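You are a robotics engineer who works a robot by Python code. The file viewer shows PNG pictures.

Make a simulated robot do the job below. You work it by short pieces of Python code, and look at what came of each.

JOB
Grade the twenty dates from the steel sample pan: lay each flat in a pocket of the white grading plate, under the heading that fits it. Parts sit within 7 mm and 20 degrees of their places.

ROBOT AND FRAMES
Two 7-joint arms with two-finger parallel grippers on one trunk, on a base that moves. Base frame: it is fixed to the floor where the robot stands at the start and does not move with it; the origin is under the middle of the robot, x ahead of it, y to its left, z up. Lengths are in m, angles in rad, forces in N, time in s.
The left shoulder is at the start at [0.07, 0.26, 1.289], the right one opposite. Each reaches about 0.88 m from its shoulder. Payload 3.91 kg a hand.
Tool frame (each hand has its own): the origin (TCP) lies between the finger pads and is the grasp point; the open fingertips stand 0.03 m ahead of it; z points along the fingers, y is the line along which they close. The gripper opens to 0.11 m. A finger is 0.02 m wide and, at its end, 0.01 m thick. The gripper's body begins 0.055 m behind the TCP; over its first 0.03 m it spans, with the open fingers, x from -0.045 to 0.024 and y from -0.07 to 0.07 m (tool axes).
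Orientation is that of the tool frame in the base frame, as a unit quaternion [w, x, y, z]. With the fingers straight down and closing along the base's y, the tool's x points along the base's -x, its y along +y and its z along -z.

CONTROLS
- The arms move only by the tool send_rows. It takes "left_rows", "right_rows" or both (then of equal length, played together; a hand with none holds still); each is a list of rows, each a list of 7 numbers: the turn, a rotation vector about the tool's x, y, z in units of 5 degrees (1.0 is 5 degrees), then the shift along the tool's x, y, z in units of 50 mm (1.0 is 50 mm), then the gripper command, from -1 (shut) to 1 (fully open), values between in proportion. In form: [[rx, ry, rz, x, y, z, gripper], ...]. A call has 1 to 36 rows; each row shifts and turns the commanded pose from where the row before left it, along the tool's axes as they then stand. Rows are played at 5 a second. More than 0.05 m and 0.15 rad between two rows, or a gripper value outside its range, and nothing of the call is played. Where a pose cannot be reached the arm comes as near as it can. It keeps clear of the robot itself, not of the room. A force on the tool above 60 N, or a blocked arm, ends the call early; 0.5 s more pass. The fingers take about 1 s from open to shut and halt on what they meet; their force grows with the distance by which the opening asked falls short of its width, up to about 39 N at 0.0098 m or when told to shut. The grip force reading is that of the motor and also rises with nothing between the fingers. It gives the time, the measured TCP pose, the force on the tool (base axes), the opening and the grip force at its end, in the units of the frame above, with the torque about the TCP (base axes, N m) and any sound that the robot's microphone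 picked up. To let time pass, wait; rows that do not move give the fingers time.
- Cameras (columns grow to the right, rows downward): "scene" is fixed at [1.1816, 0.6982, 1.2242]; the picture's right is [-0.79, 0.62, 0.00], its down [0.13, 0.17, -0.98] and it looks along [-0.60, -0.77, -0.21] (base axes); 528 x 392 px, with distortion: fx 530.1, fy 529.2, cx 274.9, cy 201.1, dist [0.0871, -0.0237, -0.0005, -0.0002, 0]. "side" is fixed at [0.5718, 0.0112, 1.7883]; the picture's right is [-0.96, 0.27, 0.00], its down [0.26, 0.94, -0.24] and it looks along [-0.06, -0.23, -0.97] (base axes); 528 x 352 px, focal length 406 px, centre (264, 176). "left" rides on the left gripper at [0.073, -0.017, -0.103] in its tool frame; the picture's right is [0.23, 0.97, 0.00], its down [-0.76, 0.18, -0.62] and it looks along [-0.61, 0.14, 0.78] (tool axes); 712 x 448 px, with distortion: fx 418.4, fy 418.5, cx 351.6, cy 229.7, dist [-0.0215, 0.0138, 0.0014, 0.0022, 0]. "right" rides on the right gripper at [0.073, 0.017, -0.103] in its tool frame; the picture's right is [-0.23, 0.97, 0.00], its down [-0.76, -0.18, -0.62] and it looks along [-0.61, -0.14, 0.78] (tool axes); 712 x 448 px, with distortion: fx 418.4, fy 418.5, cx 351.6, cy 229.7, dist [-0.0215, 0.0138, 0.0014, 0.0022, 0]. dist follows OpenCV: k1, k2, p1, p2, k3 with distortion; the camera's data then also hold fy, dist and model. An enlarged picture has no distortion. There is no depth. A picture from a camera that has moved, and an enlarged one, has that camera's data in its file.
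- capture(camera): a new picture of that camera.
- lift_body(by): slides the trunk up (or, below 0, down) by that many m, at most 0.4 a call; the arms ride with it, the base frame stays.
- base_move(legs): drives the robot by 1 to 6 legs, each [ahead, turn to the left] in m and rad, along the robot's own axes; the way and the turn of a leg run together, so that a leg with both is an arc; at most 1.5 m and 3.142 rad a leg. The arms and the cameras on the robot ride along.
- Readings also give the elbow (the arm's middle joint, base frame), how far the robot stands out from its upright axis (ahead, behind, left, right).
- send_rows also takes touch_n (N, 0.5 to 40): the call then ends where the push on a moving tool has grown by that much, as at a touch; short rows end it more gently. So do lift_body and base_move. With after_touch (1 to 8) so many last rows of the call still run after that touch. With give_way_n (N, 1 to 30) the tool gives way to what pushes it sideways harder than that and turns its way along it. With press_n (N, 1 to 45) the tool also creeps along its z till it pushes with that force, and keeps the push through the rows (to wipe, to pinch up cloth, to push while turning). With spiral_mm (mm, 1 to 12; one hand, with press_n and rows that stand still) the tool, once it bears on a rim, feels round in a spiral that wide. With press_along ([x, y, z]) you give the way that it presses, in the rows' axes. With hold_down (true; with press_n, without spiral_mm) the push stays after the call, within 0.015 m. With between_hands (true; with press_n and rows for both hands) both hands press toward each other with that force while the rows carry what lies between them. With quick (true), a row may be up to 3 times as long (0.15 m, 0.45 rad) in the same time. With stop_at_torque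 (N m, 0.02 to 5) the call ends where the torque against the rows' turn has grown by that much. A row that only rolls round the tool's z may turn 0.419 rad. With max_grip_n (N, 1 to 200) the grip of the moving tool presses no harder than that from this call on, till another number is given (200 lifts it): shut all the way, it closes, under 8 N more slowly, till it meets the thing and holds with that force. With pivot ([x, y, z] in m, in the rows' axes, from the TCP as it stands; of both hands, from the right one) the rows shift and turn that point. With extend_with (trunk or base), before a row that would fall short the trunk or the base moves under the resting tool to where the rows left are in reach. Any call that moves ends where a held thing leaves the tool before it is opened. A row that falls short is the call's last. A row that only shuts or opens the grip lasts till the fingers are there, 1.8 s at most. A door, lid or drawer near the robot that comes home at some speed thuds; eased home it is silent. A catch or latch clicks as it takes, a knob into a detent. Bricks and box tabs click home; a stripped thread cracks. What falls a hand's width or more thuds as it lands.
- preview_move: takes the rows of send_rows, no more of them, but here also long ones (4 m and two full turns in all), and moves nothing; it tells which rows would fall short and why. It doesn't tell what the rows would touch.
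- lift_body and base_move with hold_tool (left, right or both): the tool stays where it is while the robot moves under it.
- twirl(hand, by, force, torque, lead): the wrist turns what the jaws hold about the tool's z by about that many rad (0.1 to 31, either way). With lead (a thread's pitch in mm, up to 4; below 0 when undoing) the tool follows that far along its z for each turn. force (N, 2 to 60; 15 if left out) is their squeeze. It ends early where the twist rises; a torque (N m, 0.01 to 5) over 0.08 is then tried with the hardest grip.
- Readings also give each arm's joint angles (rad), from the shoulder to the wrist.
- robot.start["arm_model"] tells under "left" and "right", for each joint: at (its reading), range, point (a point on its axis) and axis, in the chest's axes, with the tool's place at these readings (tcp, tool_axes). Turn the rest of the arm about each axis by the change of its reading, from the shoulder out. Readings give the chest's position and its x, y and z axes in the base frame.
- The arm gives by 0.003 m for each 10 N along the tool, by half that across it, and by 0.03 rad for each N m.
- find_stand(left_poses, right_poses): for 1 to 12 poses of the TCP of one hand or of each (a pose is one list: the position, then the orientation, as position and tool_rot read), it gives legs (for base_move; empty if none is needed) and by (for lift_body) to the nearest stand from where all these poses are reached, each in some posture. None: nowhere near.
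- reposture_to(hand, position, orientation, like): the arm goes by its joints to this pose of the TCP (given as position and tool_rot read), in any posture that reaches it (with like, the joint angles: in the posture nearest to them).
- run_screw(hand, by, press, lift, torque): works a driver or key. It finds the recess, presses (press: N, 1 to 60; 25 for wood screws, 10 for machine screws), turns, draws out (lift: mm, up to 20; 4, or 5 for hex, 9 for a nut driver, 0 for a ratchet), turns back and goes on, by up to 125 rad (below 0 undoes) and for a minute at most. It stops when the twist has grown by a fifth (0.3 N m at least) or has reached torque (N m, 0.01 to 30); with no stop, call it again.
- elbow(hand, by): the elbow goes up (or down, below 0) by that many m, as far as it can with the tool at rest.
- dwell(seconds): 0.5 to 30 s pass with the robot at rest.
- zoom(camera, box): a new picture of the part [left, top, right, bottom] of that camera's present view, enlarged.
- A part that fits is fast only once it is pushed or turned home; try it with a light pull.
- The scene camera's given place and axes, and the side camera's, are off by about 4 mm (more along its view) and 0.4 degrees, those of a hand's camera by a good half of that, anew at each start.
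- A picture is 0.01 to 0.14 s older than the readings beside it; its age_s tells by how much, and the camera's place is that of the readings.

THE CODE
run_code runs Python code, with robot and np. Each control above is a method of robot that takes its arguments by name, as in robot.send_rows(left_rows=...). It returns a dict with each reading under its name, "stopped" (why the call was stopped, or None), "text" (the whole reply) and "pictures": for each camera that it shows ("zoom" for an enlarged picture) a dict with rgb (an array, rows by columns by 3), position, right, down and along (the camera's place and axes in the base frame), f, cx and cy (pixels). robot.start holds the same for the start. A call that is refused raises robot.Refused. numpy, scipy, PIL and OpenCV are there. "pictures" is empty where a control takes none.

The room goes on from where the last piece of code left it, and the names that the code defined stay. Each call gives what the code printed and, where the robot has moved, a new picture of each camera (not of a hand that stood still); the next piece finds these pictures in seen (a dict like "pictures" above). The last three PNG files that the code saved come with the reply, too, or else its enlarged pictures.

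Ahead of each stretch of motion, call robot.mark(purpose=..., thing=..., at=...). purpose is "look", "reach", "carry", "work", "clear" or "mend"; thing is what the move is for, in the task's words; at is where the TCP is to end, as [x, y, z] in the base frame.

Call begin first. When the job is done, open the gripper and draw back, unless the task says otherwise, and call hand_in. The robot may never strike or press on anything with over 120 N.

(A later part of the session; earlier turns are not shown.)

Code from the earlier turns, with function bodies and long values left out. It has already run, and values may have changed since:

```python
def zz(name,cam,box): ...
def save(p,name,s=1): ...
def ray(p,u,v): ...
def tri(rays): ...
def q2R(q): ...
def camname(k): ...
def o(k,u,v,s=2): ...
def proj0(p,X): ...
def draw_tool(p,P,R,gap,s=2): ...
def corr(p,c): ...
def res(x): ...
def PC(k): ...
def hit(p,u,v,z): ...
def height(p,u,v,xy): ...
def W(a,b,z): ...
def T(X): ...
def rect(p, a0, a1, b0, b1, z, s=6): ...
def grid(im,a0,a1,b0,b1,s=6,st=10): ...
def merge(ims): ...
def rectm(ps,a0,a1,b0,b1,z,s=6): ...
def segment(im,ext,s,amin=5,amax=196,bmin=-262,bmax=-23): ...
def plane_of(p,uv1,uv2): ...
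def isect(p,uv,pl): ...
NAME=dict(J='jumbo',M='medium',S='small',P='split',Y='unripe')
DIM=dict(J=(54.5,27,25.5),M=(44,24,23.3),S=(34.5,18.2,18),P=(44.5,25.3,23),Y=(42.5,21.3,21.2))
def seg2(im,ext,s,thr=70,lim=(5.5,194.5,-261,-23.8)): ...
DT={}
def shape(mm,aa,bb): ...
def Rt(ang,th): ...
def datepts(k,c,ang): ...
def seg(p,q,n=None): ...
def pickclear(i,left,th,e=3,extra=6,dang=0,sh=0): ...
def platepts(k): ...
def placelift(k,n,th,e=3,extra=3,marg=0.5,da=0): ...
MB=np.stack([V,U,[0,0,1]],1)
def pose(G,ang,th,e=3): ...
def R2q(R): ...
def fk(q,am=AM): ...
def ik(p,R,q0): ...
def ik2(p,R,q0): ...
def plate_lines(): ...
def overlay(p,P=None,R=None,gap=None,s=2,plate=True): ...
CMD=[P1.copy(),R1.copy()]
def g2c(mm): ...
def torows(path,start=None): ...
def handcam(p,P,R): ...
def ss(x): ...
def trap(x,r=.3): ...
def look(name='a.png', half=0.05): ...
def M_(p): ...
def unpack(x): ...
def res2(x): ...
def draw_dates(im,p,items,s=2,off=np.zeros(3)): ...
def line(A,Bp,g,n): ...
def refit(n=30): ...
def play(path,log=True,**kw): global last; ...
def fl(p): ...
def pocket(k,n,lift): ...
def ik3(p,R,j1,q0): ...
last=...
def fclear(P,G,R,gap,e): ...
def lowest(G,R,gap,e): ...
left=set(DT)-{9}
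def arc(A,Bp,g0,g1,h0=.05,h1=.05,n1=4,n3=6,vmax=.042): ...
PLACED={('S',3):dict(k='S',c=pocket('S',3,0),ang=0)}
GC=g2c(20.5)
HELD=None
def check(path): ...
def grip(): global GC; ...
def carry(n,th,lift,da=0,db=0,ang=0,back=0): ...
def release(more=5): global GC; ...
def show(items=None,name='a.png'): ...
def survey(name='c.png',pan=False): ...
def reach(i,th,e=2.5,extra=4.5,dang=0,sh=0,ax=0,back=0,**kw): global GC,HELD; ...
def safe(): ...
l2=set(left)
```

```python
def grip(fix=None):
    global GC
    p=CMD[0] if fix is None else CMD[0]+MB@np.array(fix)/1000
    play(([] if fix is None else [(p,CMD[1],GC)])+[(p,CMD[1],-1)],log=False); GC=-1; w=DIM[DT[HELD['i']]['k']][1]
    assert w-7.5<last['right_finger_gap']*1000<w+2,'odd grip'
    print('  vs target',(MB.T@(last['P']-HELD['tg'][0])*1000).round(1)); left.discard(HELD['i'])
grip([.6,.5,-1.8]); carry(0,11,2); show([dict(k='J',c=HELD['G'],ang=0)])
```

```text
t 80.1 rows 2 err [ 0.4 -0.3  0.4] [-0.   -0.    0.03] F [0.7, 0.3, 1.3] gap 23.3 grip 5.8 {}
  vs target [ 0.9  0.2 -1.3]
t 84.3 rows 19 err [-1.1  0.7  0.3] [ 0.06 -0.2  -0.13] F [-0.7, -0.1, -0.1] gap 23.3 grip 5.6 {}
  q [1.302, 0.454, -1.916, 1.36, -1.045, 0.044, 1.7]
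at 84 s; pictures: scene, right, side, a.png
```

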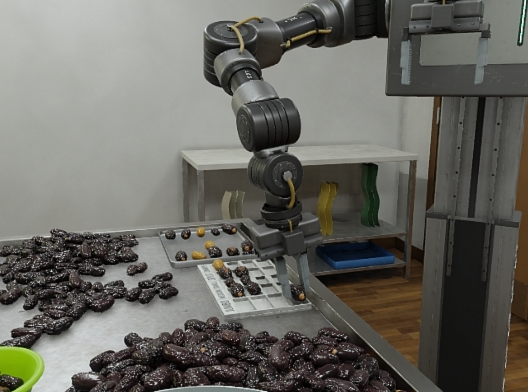

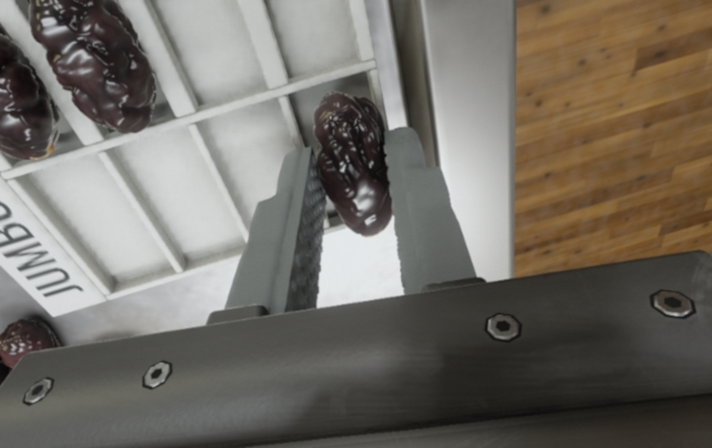

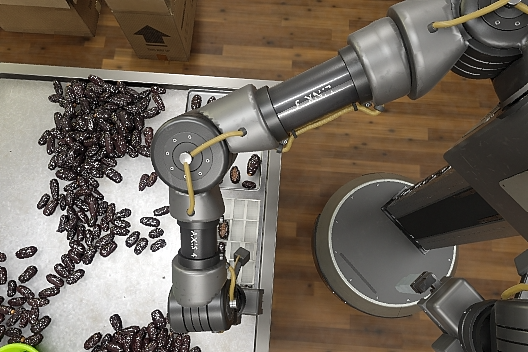

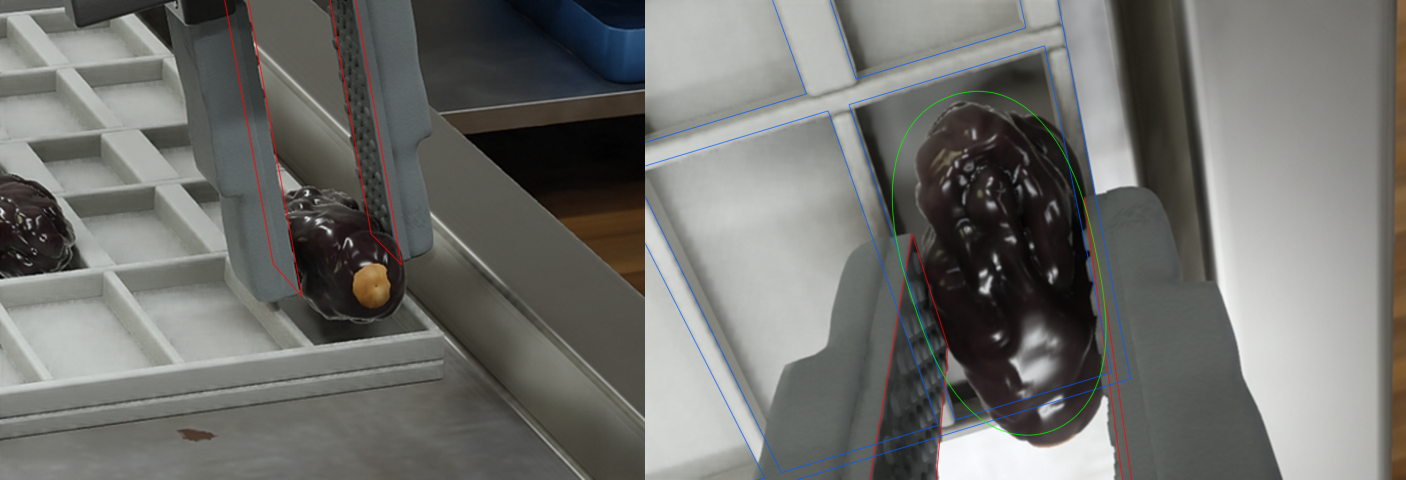

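```python
def release(more=5.5,fix=None):
    global GC
    GC=g2c(last['right_finger_gap']*1000+more)
    if fix is not None: play([(CMD[0]+MB@np.array(fix)/1000,CMD[1],-1)],log=False)
    robot.mark(purpose='clear',thing=NAME[HELD['k']]+' date',at=fl(CMD[0]))
    play([(CMD[0],CMD[1],GC)],log=False); PLACED[(HELD['k'],HELD['n'])]=dict(k=HELD['k'],c=pocket(HELD['k'],HELD['n'],0),ang=0)
    assert last['right_grip_force']<1.5
release(5.5,[.9,-1.5,-.8]); show(name='b.png')
reach(13,-12,e=2,extra=7); show(); survey();
```

```text
t 85.0 rows 1 err [-0.8 -0.7 -0.3] [ 0.04 -0.23 -0.16] F [0.2, 0.4, 0.4] gap 23.3 grip 5.7 {}
t 85.6 rows 1 err [-0.6 -0.7 -0.4] [ 0.05 -0.23 -0.16] F [-0.5, -0.5, -0.3] gap 28.4 grip 0.0 {'left_mean force': [-0.37, 0.12, 0.05], 'right_mean force': [0.01, 0.27, -0.18]}
t 89.5 rows 18 err [-0.1 -0.3 -0.2] [-0.02  0.25  0.1 ] F [0.4, -0.2, -0.4] gap 28.4 grip 0.0 {}
  q [1.213, 1.283, -2.112, 1.95, -0.667, -0.581, 1.192]
at 90 s; pictures: scene, right, side, b.png, a.png, c.png
```

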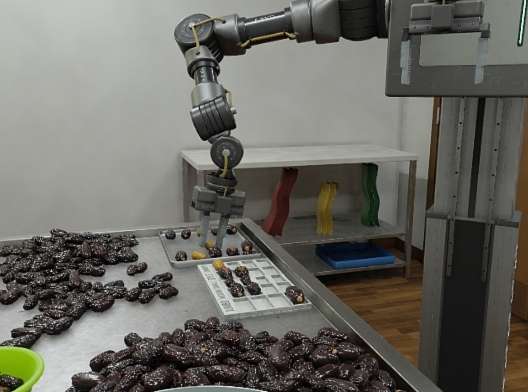

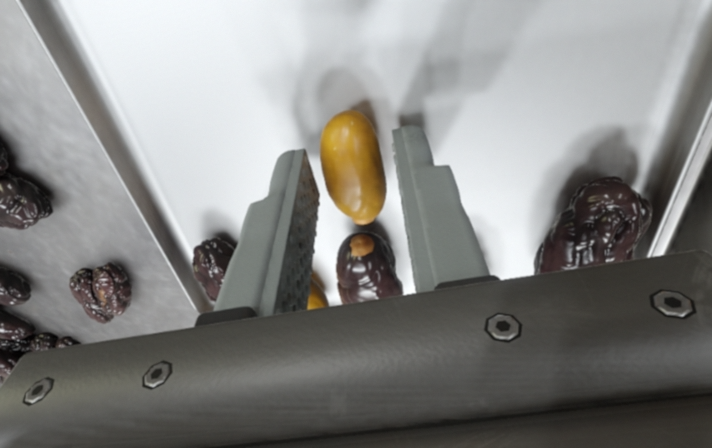

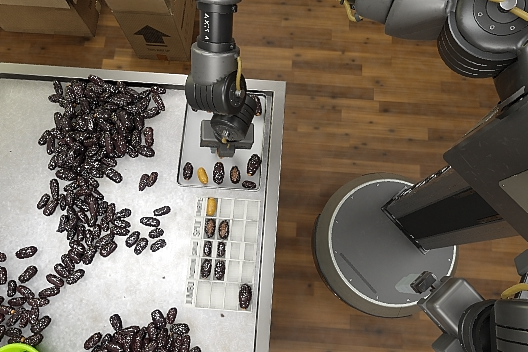

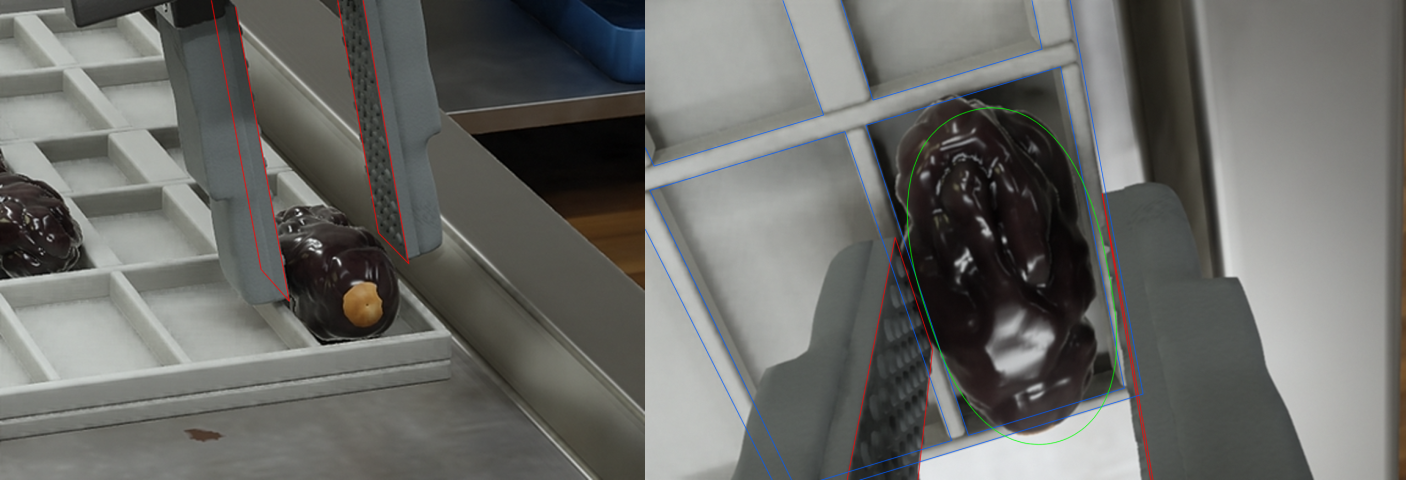

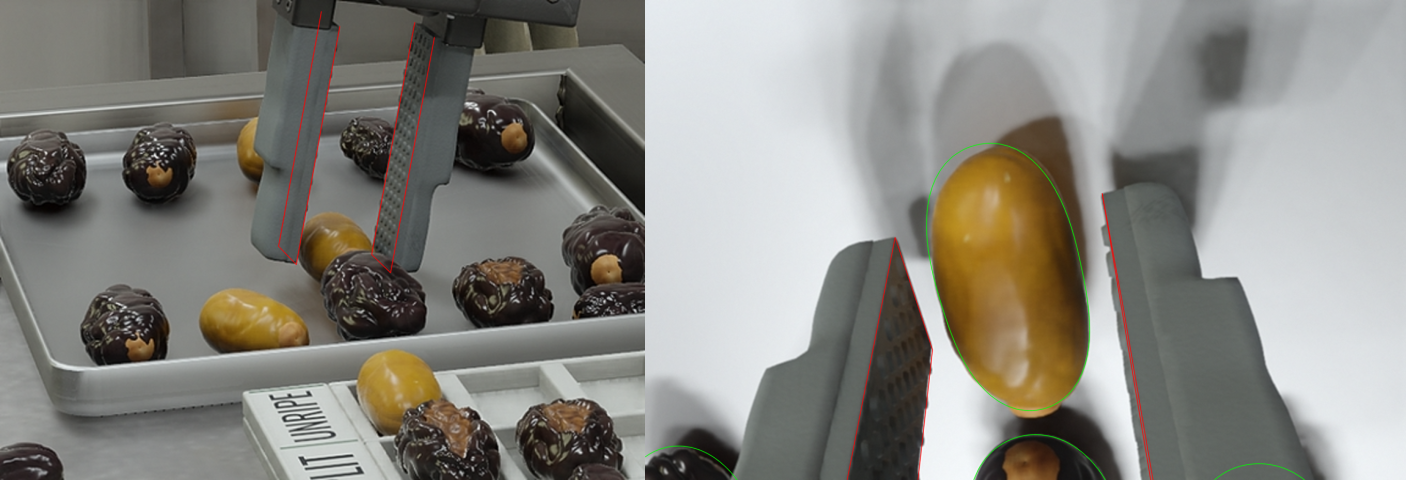

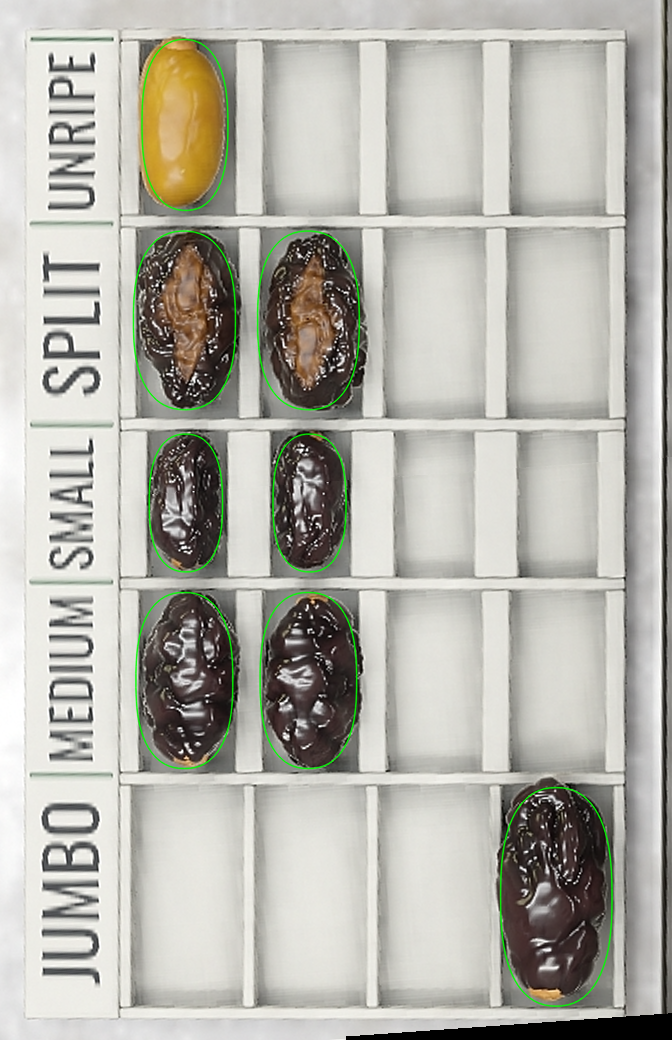

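```python
grip(); carry(2,-15,4.6,db=-.3); safe(); release(4.5); show(name='b.png')
reach(14,19,e=1.8,extra=3.2); show(); survey();
```

```text
t 90.5 rows 1 err [-0.5 -0.4  0.2] [0.01 0.13 0.1 ] F [-0.3, 0.6, 0.4] gap 20.2 grip 10.2 {'left_mean force': [-0.04, 0.15, -0.11], 'right_mean force': [0.15, 0.1, 0.0]}
  vs target [-0.5 -0.4  0.2]
t 93.2 rows 11 err [-0.4 -0.1  0.1] [-0.22 -0.16 -0.11] F [0.2, -0.3, -0.4] gap 19.9 grip 9.4 {}
  q [1.267, 0.881, -2.039, 1.927, -1.018, -0.672, 1.782]
t 93.8 rows 1 err [-0.1  0.1 -0.1] [-0.21 -0.15 -0.11] F [-0.2, 0.3, 0.7] gap 23.9 grip 0.1 {'left_mean force': [0.45, 0.27, 0.17], 'right_mean force': [0.05, -0.04, -0.07]}
t 96.7 rows 13 err [ 0.2  0.9 -0.3] [-0.03 -0.1   0.11] F [0.0, 0.6, -0.2] gap 31.1 grip 0.1 {}
  q [1.187, 1.206, -2.005, 1.812, -0.838, 0.026, 1.496]
at 97 s; pictures: scene, right, side, b.png, a.png, c.png
```

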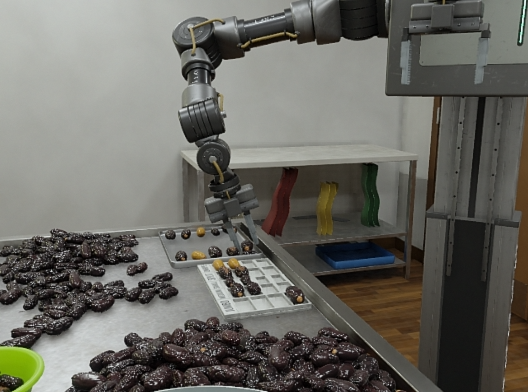

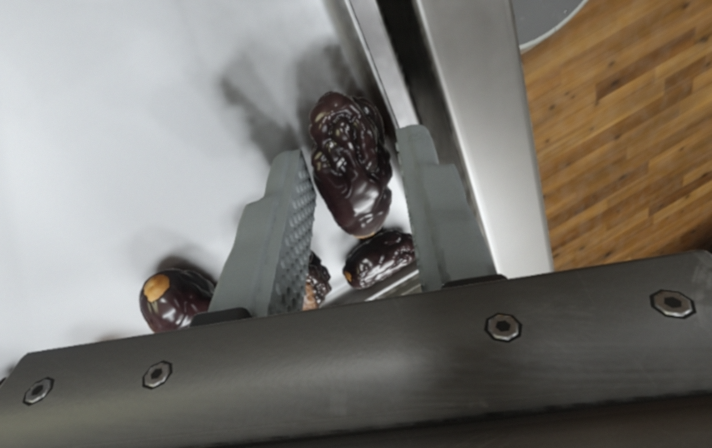

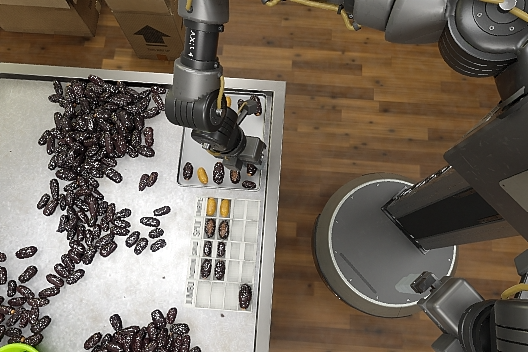

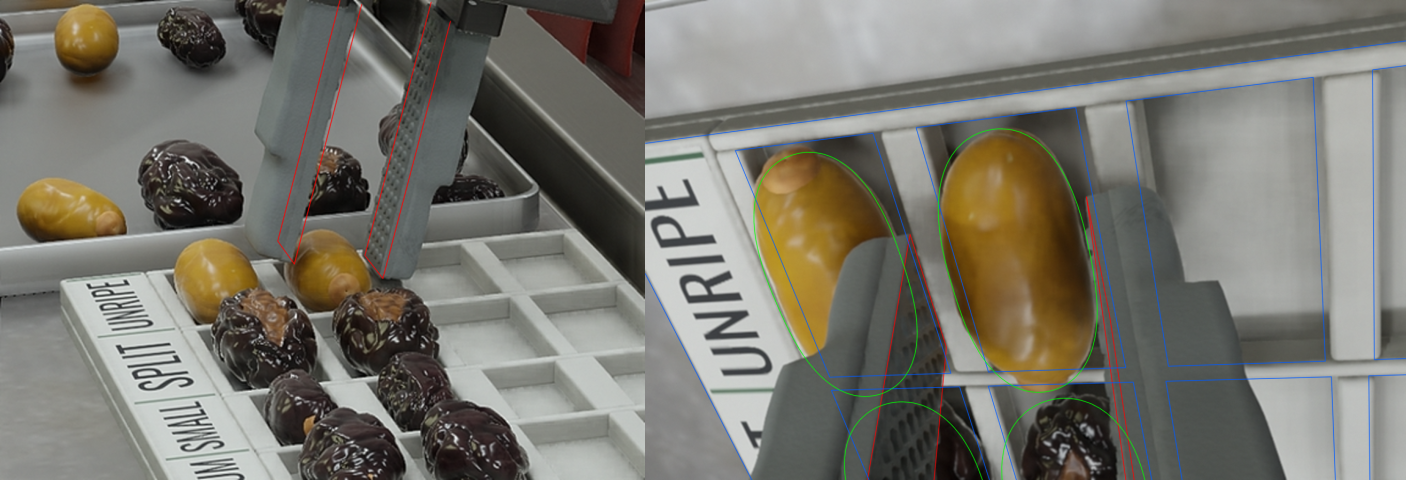

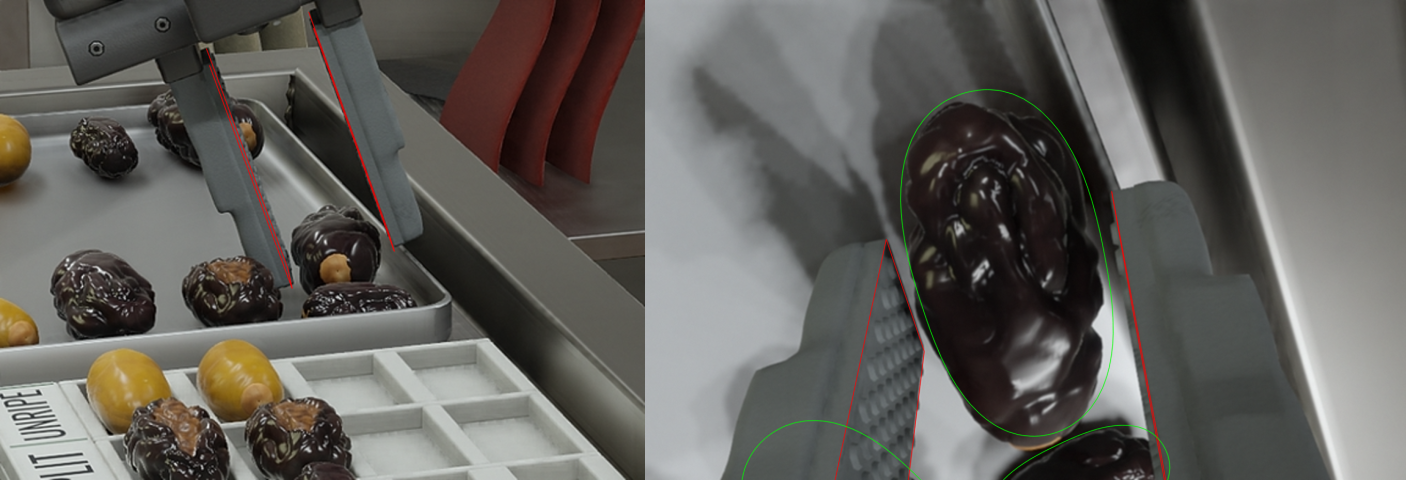

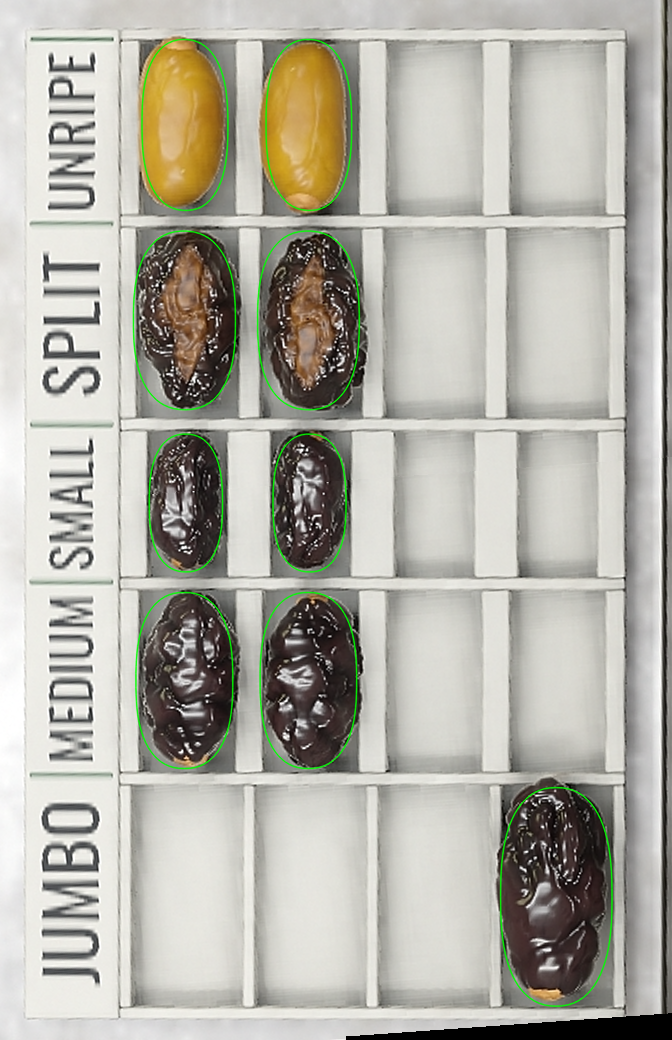

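```python
grip(); carry(1,22,5.3,db=-.3); safe(); release(5.3); show(name='b.png')
reach(17,-21,e=1.0,extra=2.5); show(); survey();
```

```text
t 97.7 rows 1 err [-0.6  1.   0.6] [ 0.    0.05 -0.01] F [0.2, 0.4, -0.3] gap 23.5 grip 6.1 {'left_mean force': [0.02, 0.06, 0.34], 'right_mean force': [0.04, 0.06, -0.2]}
  vs target [-0.6  1.   0.6]
t 101.6 rows 17 err [-0.4 -0.6  0.8] [ 0.14 -0.47  0.09] F [0.7, -0.7, -0.7] gap 23.5 grip 6.1 {}
  q [1.306, 0.414, -1.965, 1.044, -1.054, 0.403, 1.464]
t 102.2 rows 1 err [-0.2 -1.   0.2] [ 0.14 -0.45  0.08] F [0.2, -0.5, -0.5] gap 28.4 grip 0.1 {'left_mean force': [0.61, -0.02, -0.19], 'right_mean force': [-0.14, -0.38, -0.39]}
t 105.9 rows 16 err [-1.1 -0.1  0.8] [-0.04  0.18  0.26] F [-0.4, 0.3, -0.6] gap 28.4 grip 0.1 {}
  q [1.166, 1.114, -2.133, 2.094, -0.682, -0.934, 1.34]
at 106 s; pictures: scene, right, side, b.png, a.png, c.png
```

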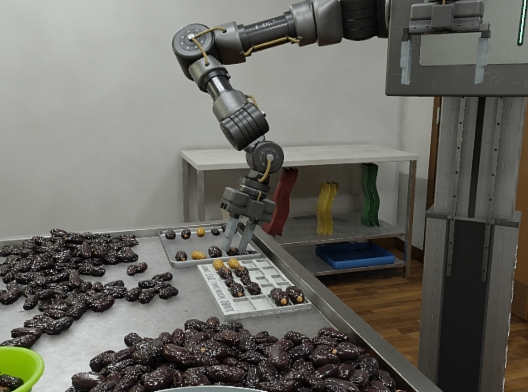

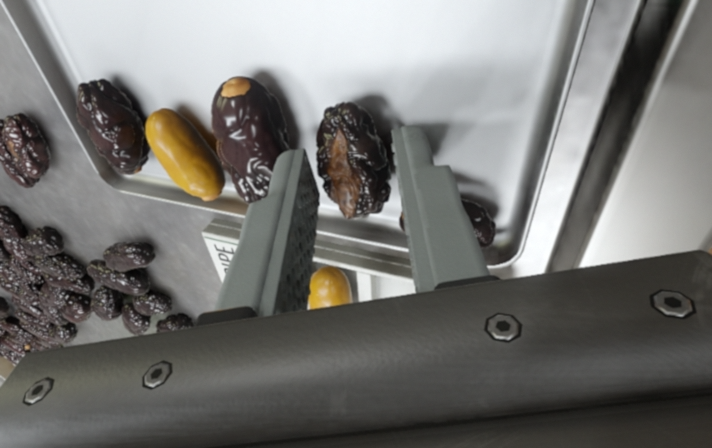

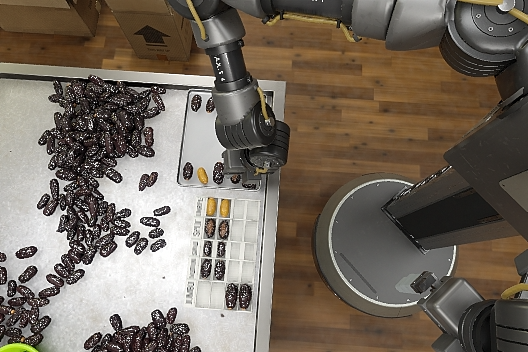

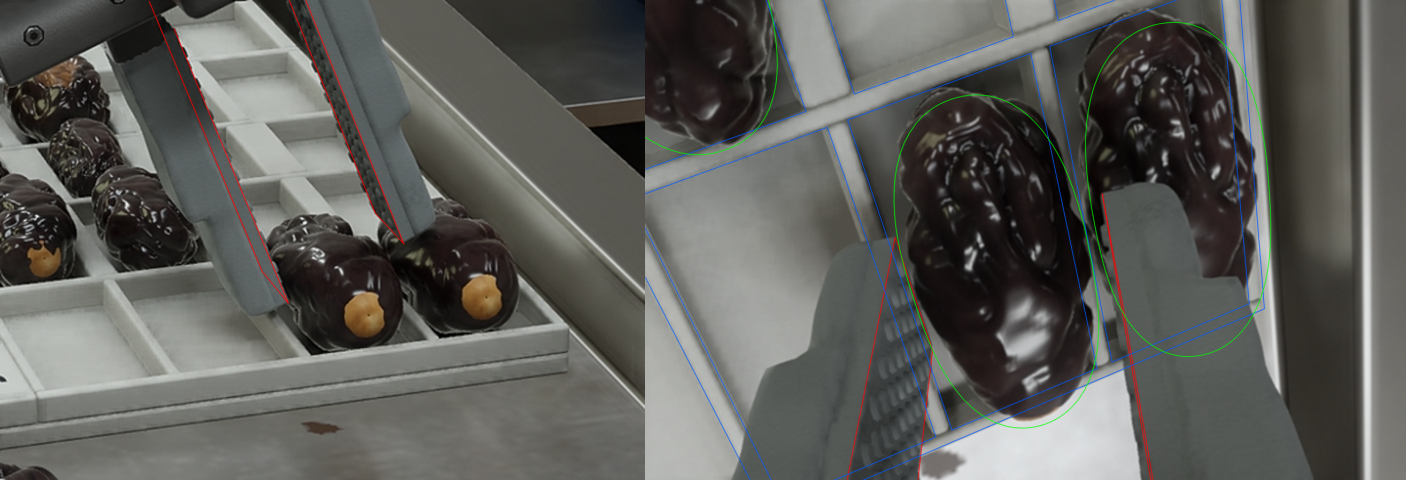

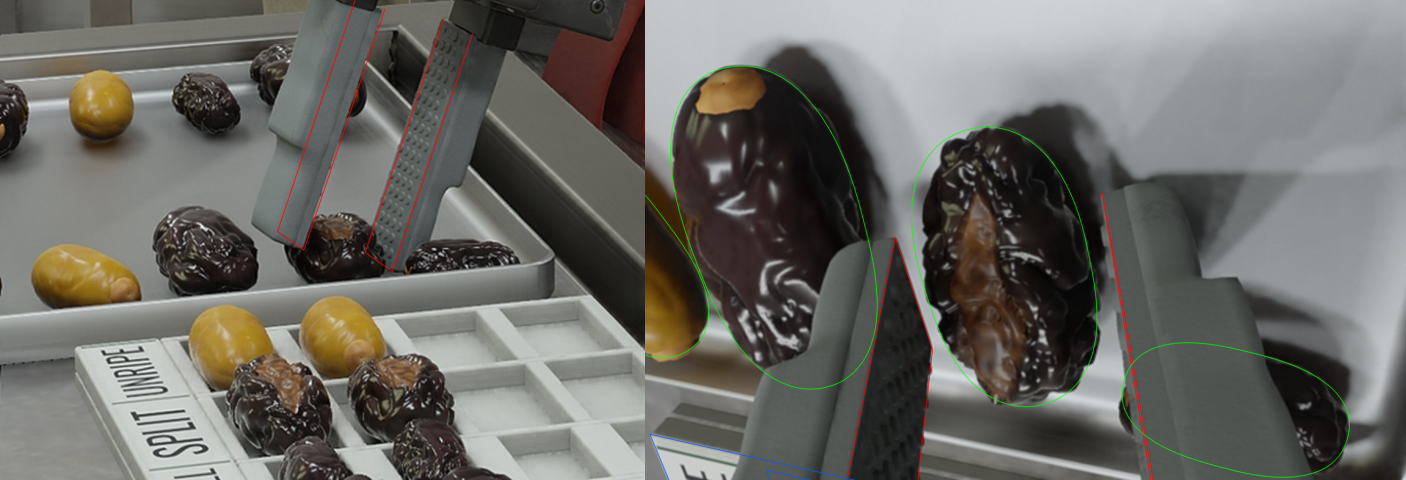

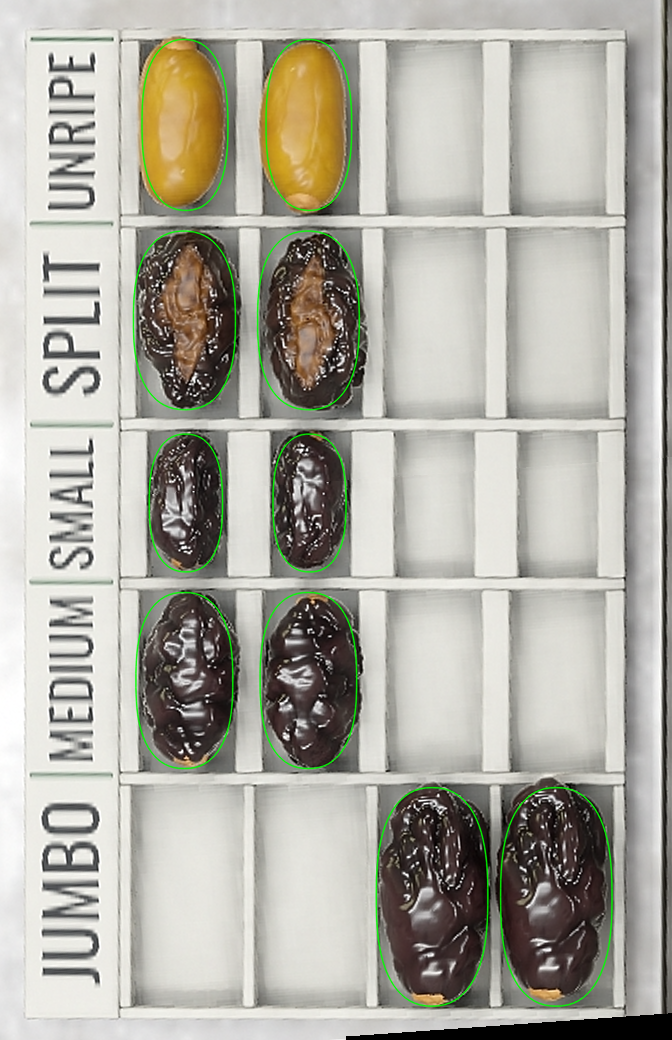

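```python
grip([.5,0,-1]); carry(1,-19,4.6,da=.4,db=.5); safe(); release(5.5); show(name='b.png')
survey('c.png',pan=True)
for e in (0,-.7,-1.4):
  for dang in (0,3,6):
    print(e,dang,[(th,round(pickclear(19,left,th,e=e,extra=2,dang=dang),1).item()) for th in (18,21,24,27)])
for i in (4,0):
  for dang in (0,5):
    for ax in (0,-3,-6):
        sv=DT[i]['c'].copy(); DT[i]['c']=sv+Rt(DT[i]['ang'],0)[:,0]*ax
        print(i,dang,ax,[(th,round(pickclear(i,left-{1},th,e=.8,extra=2.5,dang=dang),1).item()) for th in (0,6,12,15,18,21)]); DT[i]['c']=sv
```

```text
t 107.0 rows 2 err [-1.1  0.3  0.1] [-0.08 -0.19  0.24] F [-0.1, -0.5, 1.3] gap 21.1 grip 5.1 {}
  vs target [-0.7  0.3 -0.9]
t 109.6 rows 11 err [-0.4 -1.   0.2] [ 0.   -0.03  0.29] F [0.7, -0.1, 0.1] gap 21.0 grip 5.7 {}
  q [1.3, 0.663, -2.103, 1.943, -1.148, -0.737, 2.084]
t 110.2 rows 1 err [-0.1 -1.   0. ] [ 0.06 -0.06  0.28] F [0.2, -0.6, -0.3] gap 26.6 grip 0.1 {'left_mean force': [-0.52, 0.04, -0.14], 'right_mean force': [0.06, 0.06, -0.09]}
0 0 [(18, -0.9), (21, -0.2), (24, 0.5), (27, -0.5)]
0 3 [(18, -0.8), (21, -0.1), (24, 0.5), (27, -0.5)]
0 6 [(18, -0.7), (21, 0.1), (24, 0.5), (27, -0.5)]
-0.7 0 [(18, -0.2), (21, 0.5), (24, 1.1), (27, 0.1)]
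-0.7 3 [(18, -0.1), (21, 0.6), (24, 1.1), (27, 0.1)]
-0.7 6 [(18, 0.0), (21, 0.8), (24, 1.1), (27, 0.1)]
-1.4 0 [(18, 0.5), (21, 1.2), (24, 1.8), (27, 0.8)]
-1.4 3 [(18, 0.6), (21, 1.3), (24, 1.8), (27, 0.8)]
-1.4 6 [(18, 0.7), (21, 1.5), (24, 1.8), (27, 0.8)]
4 0 0 [(0, -1.2), (6, -1.0), (12, -0.6), (15, -0.2), (18, 0.2), (21, 0.7)]
4 0 -3 [(0, -1.2), (6, -1.0), (12, -0.6), (15, -0.2), (18, 0.2), (21, 0.7)]
4 0 -6 [(0, -1.2), (6, -1.0), (12, -0.6), (15, -0.2), (18, 0.2), (21, 0.7)]
4 5 0 [(0, -1.3), (6, -1.1), (12, -0.6), (15, -0.3), (18, 0.1), (21, 0.7)]
4 5 -3 [(0, -1.1), (6, -0.9), (12, -0.4), (15, -0.1), (18, 0.3), (21, 0.7)]
4 5 -6 [(0, -0.8), (6, -0.6), (12, -0.1), (15, 0.1), (18, 0.6), (21, 0.7)]
0 0 0 [(0, -2.0), (6, -1.2), (12, -1.3), (15, -1.5), (18, -1.9), (21, -2.3)]
0 0 -3 [(0, -2.0), (6, -0.9), (12, -1.0), (15, -1.3), (18, -1.6), (21, -2.0)]
0 0 -6 [(0, -2.0), (6, -0.4), (12, -0.6), (15, -0.8), (18, -1.2), (21, -1.6)]
0 5 0 [(0, -2.0), (6, -1.5), (12, -1.7), (15, -1.8), (18, -2.1), (21, -2.5)]
0 5 -3 [(0, -2.0), (6, -1.3), (12, -1.3), (15, -1.4), (18, -1.7), (21, -2.1)]
0 5 -6 [(0, -2.0), (6, -0.7), (12, -0.8), (15, -0.9), (18, -1.2), (21, -1.6)]
at 110 s; pictures: scene, right, side, b.png, c.png
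```

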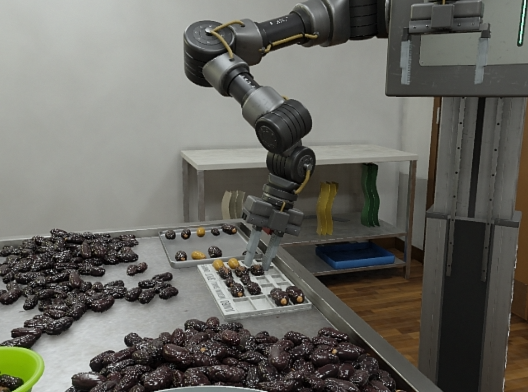

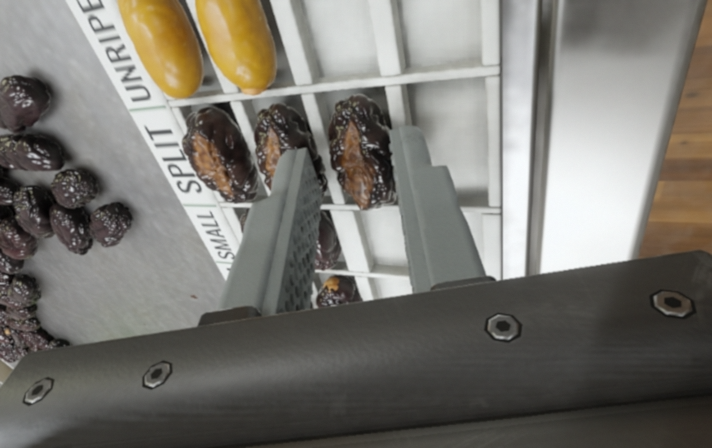

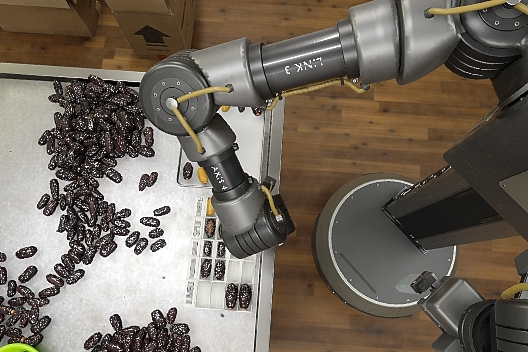

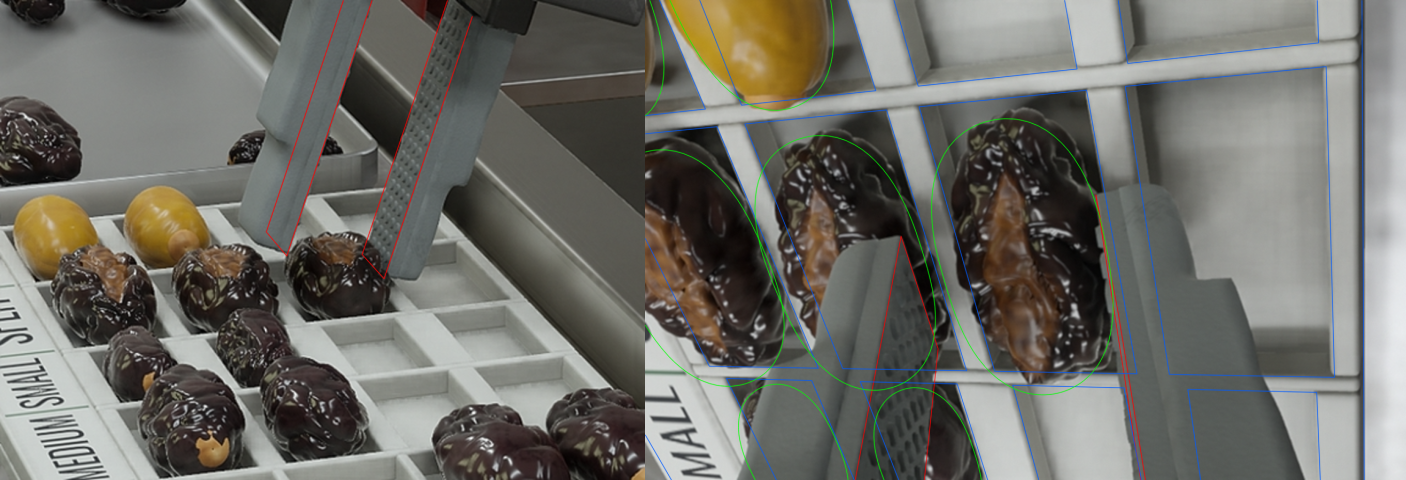

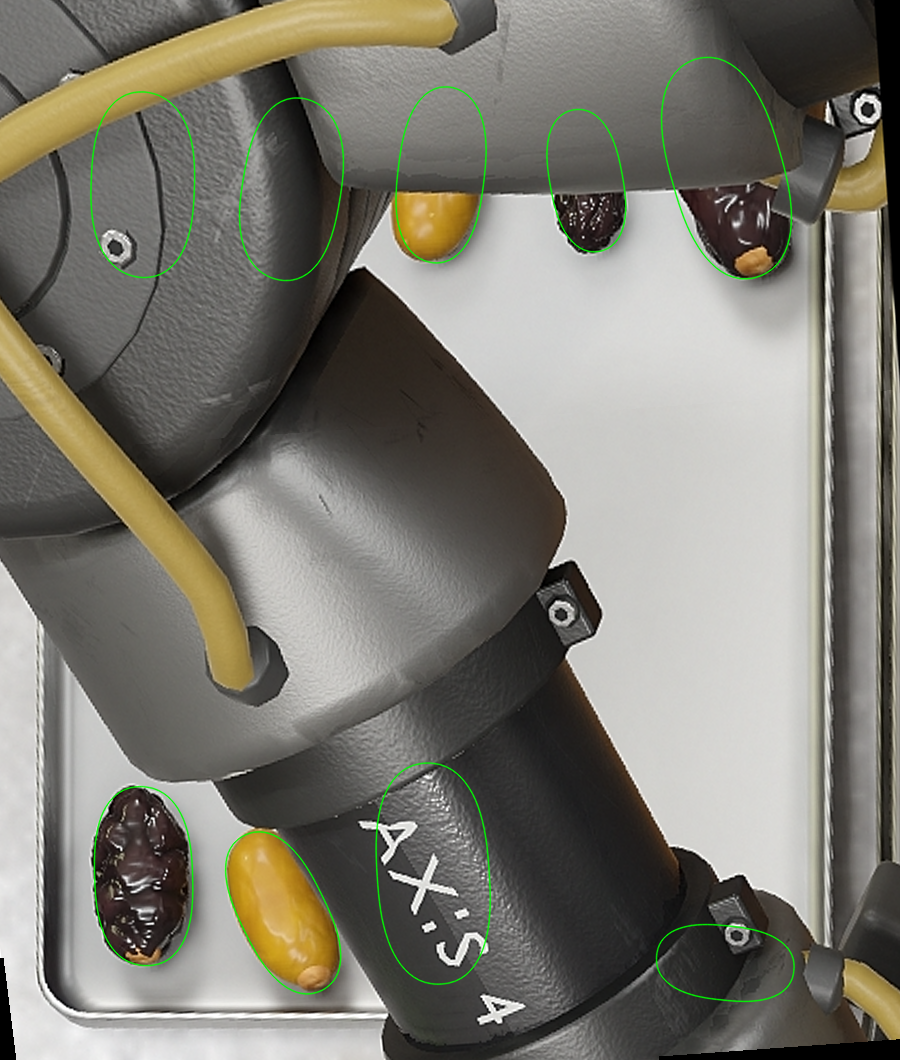

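```python
reach(19,23,e=-.7,extra=2.6,dang=2,back=9); show(); survey();
```

```text
t 115.1 rows 23 err [-0.4 -0.6  0.5] [-0.15  0.    0.2 ] F [-0.2, -0.5, 0.1] gap 20.8 grip 0.1 {}
  q [0.993, 1.349, -1.99, 2.044, -0.26, -0.374, 2.724]
at 115 s; pictures: scene, right, side, a.png, c.png
```

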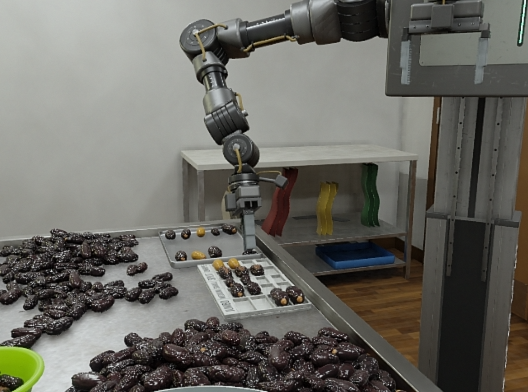

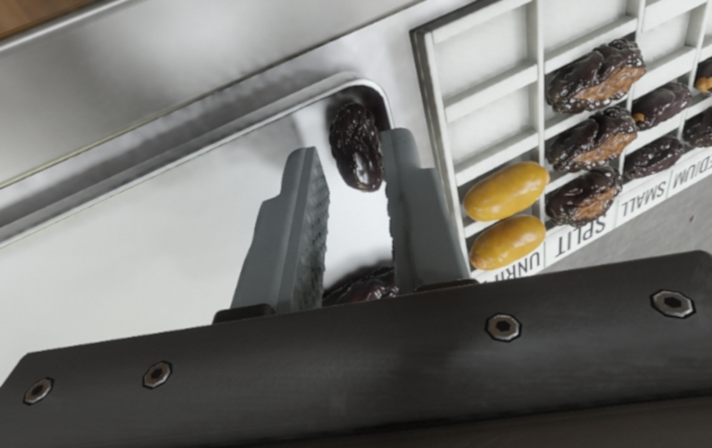

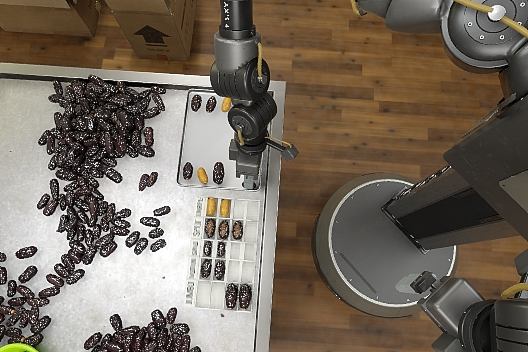

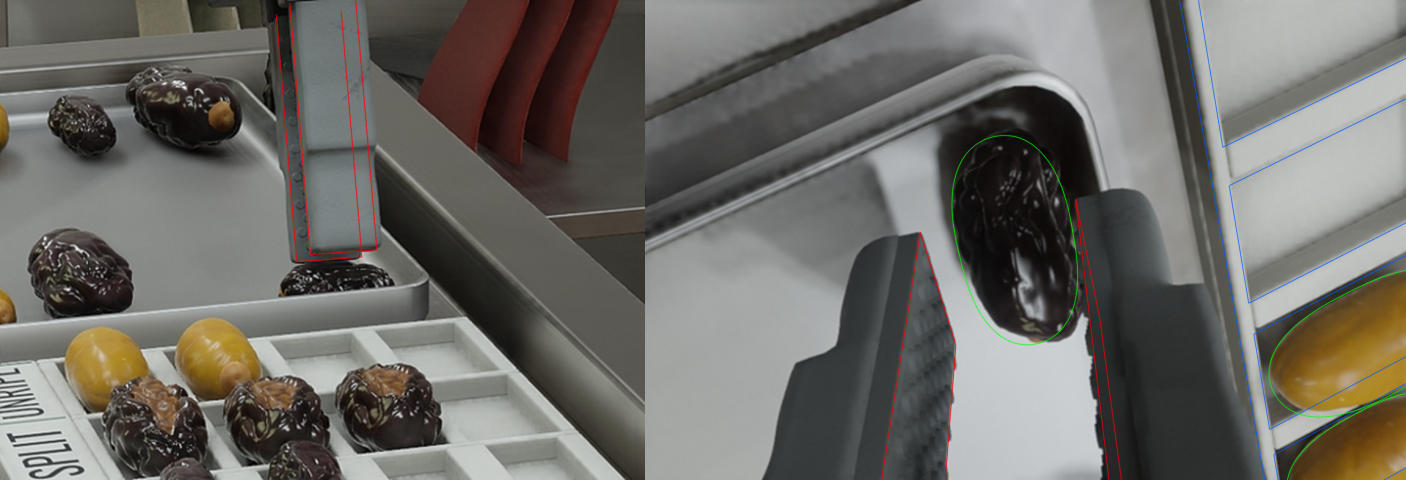

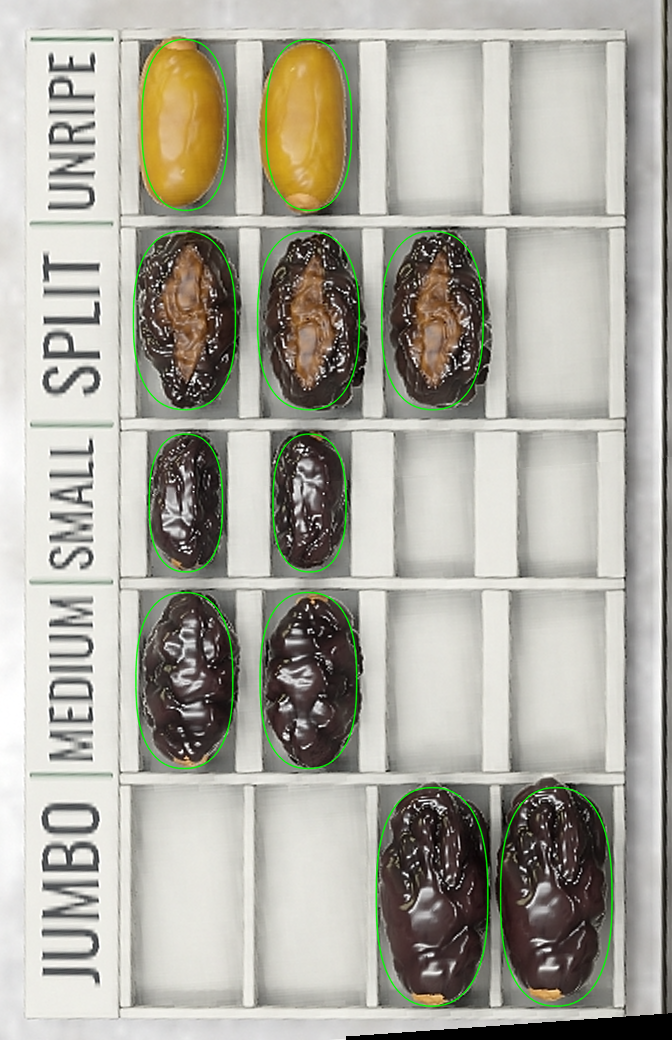

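```python
tg=(HELD['tg'][0]+MB@np.array([.2,.8,0])/1000,HELD['tg'][1]); HELD['tg']=tg
play(line(CMD,tg,GC,3),log=False); show(name='b.png'); assert np.linalg.norm(last['right_force'])<5
grip(); show([DT[19]])
```

```text
t 116.2 rows 3 err [0.2 0.1 1. ] [ 0.03 -0.04  0.15] F [0.0, -0.3, -0.1] gap 20.8 grip 0.0 {}
t 117.4 rows 1 err [ 0.6 -0.1  0.8] [0.05 0.1  0.13] F [-0.3, 0.2, 0.3] gap 14.9 grip 6.8 {'left_mean force': [-0.11, 0.25, 0.1], 'right_mean force': [-0.13, 0.29, 0.55]}
  vs target [ 0.6 -0.1  0.8]
at 117 s; pictures: scene, right, side, b.png, a.png
```

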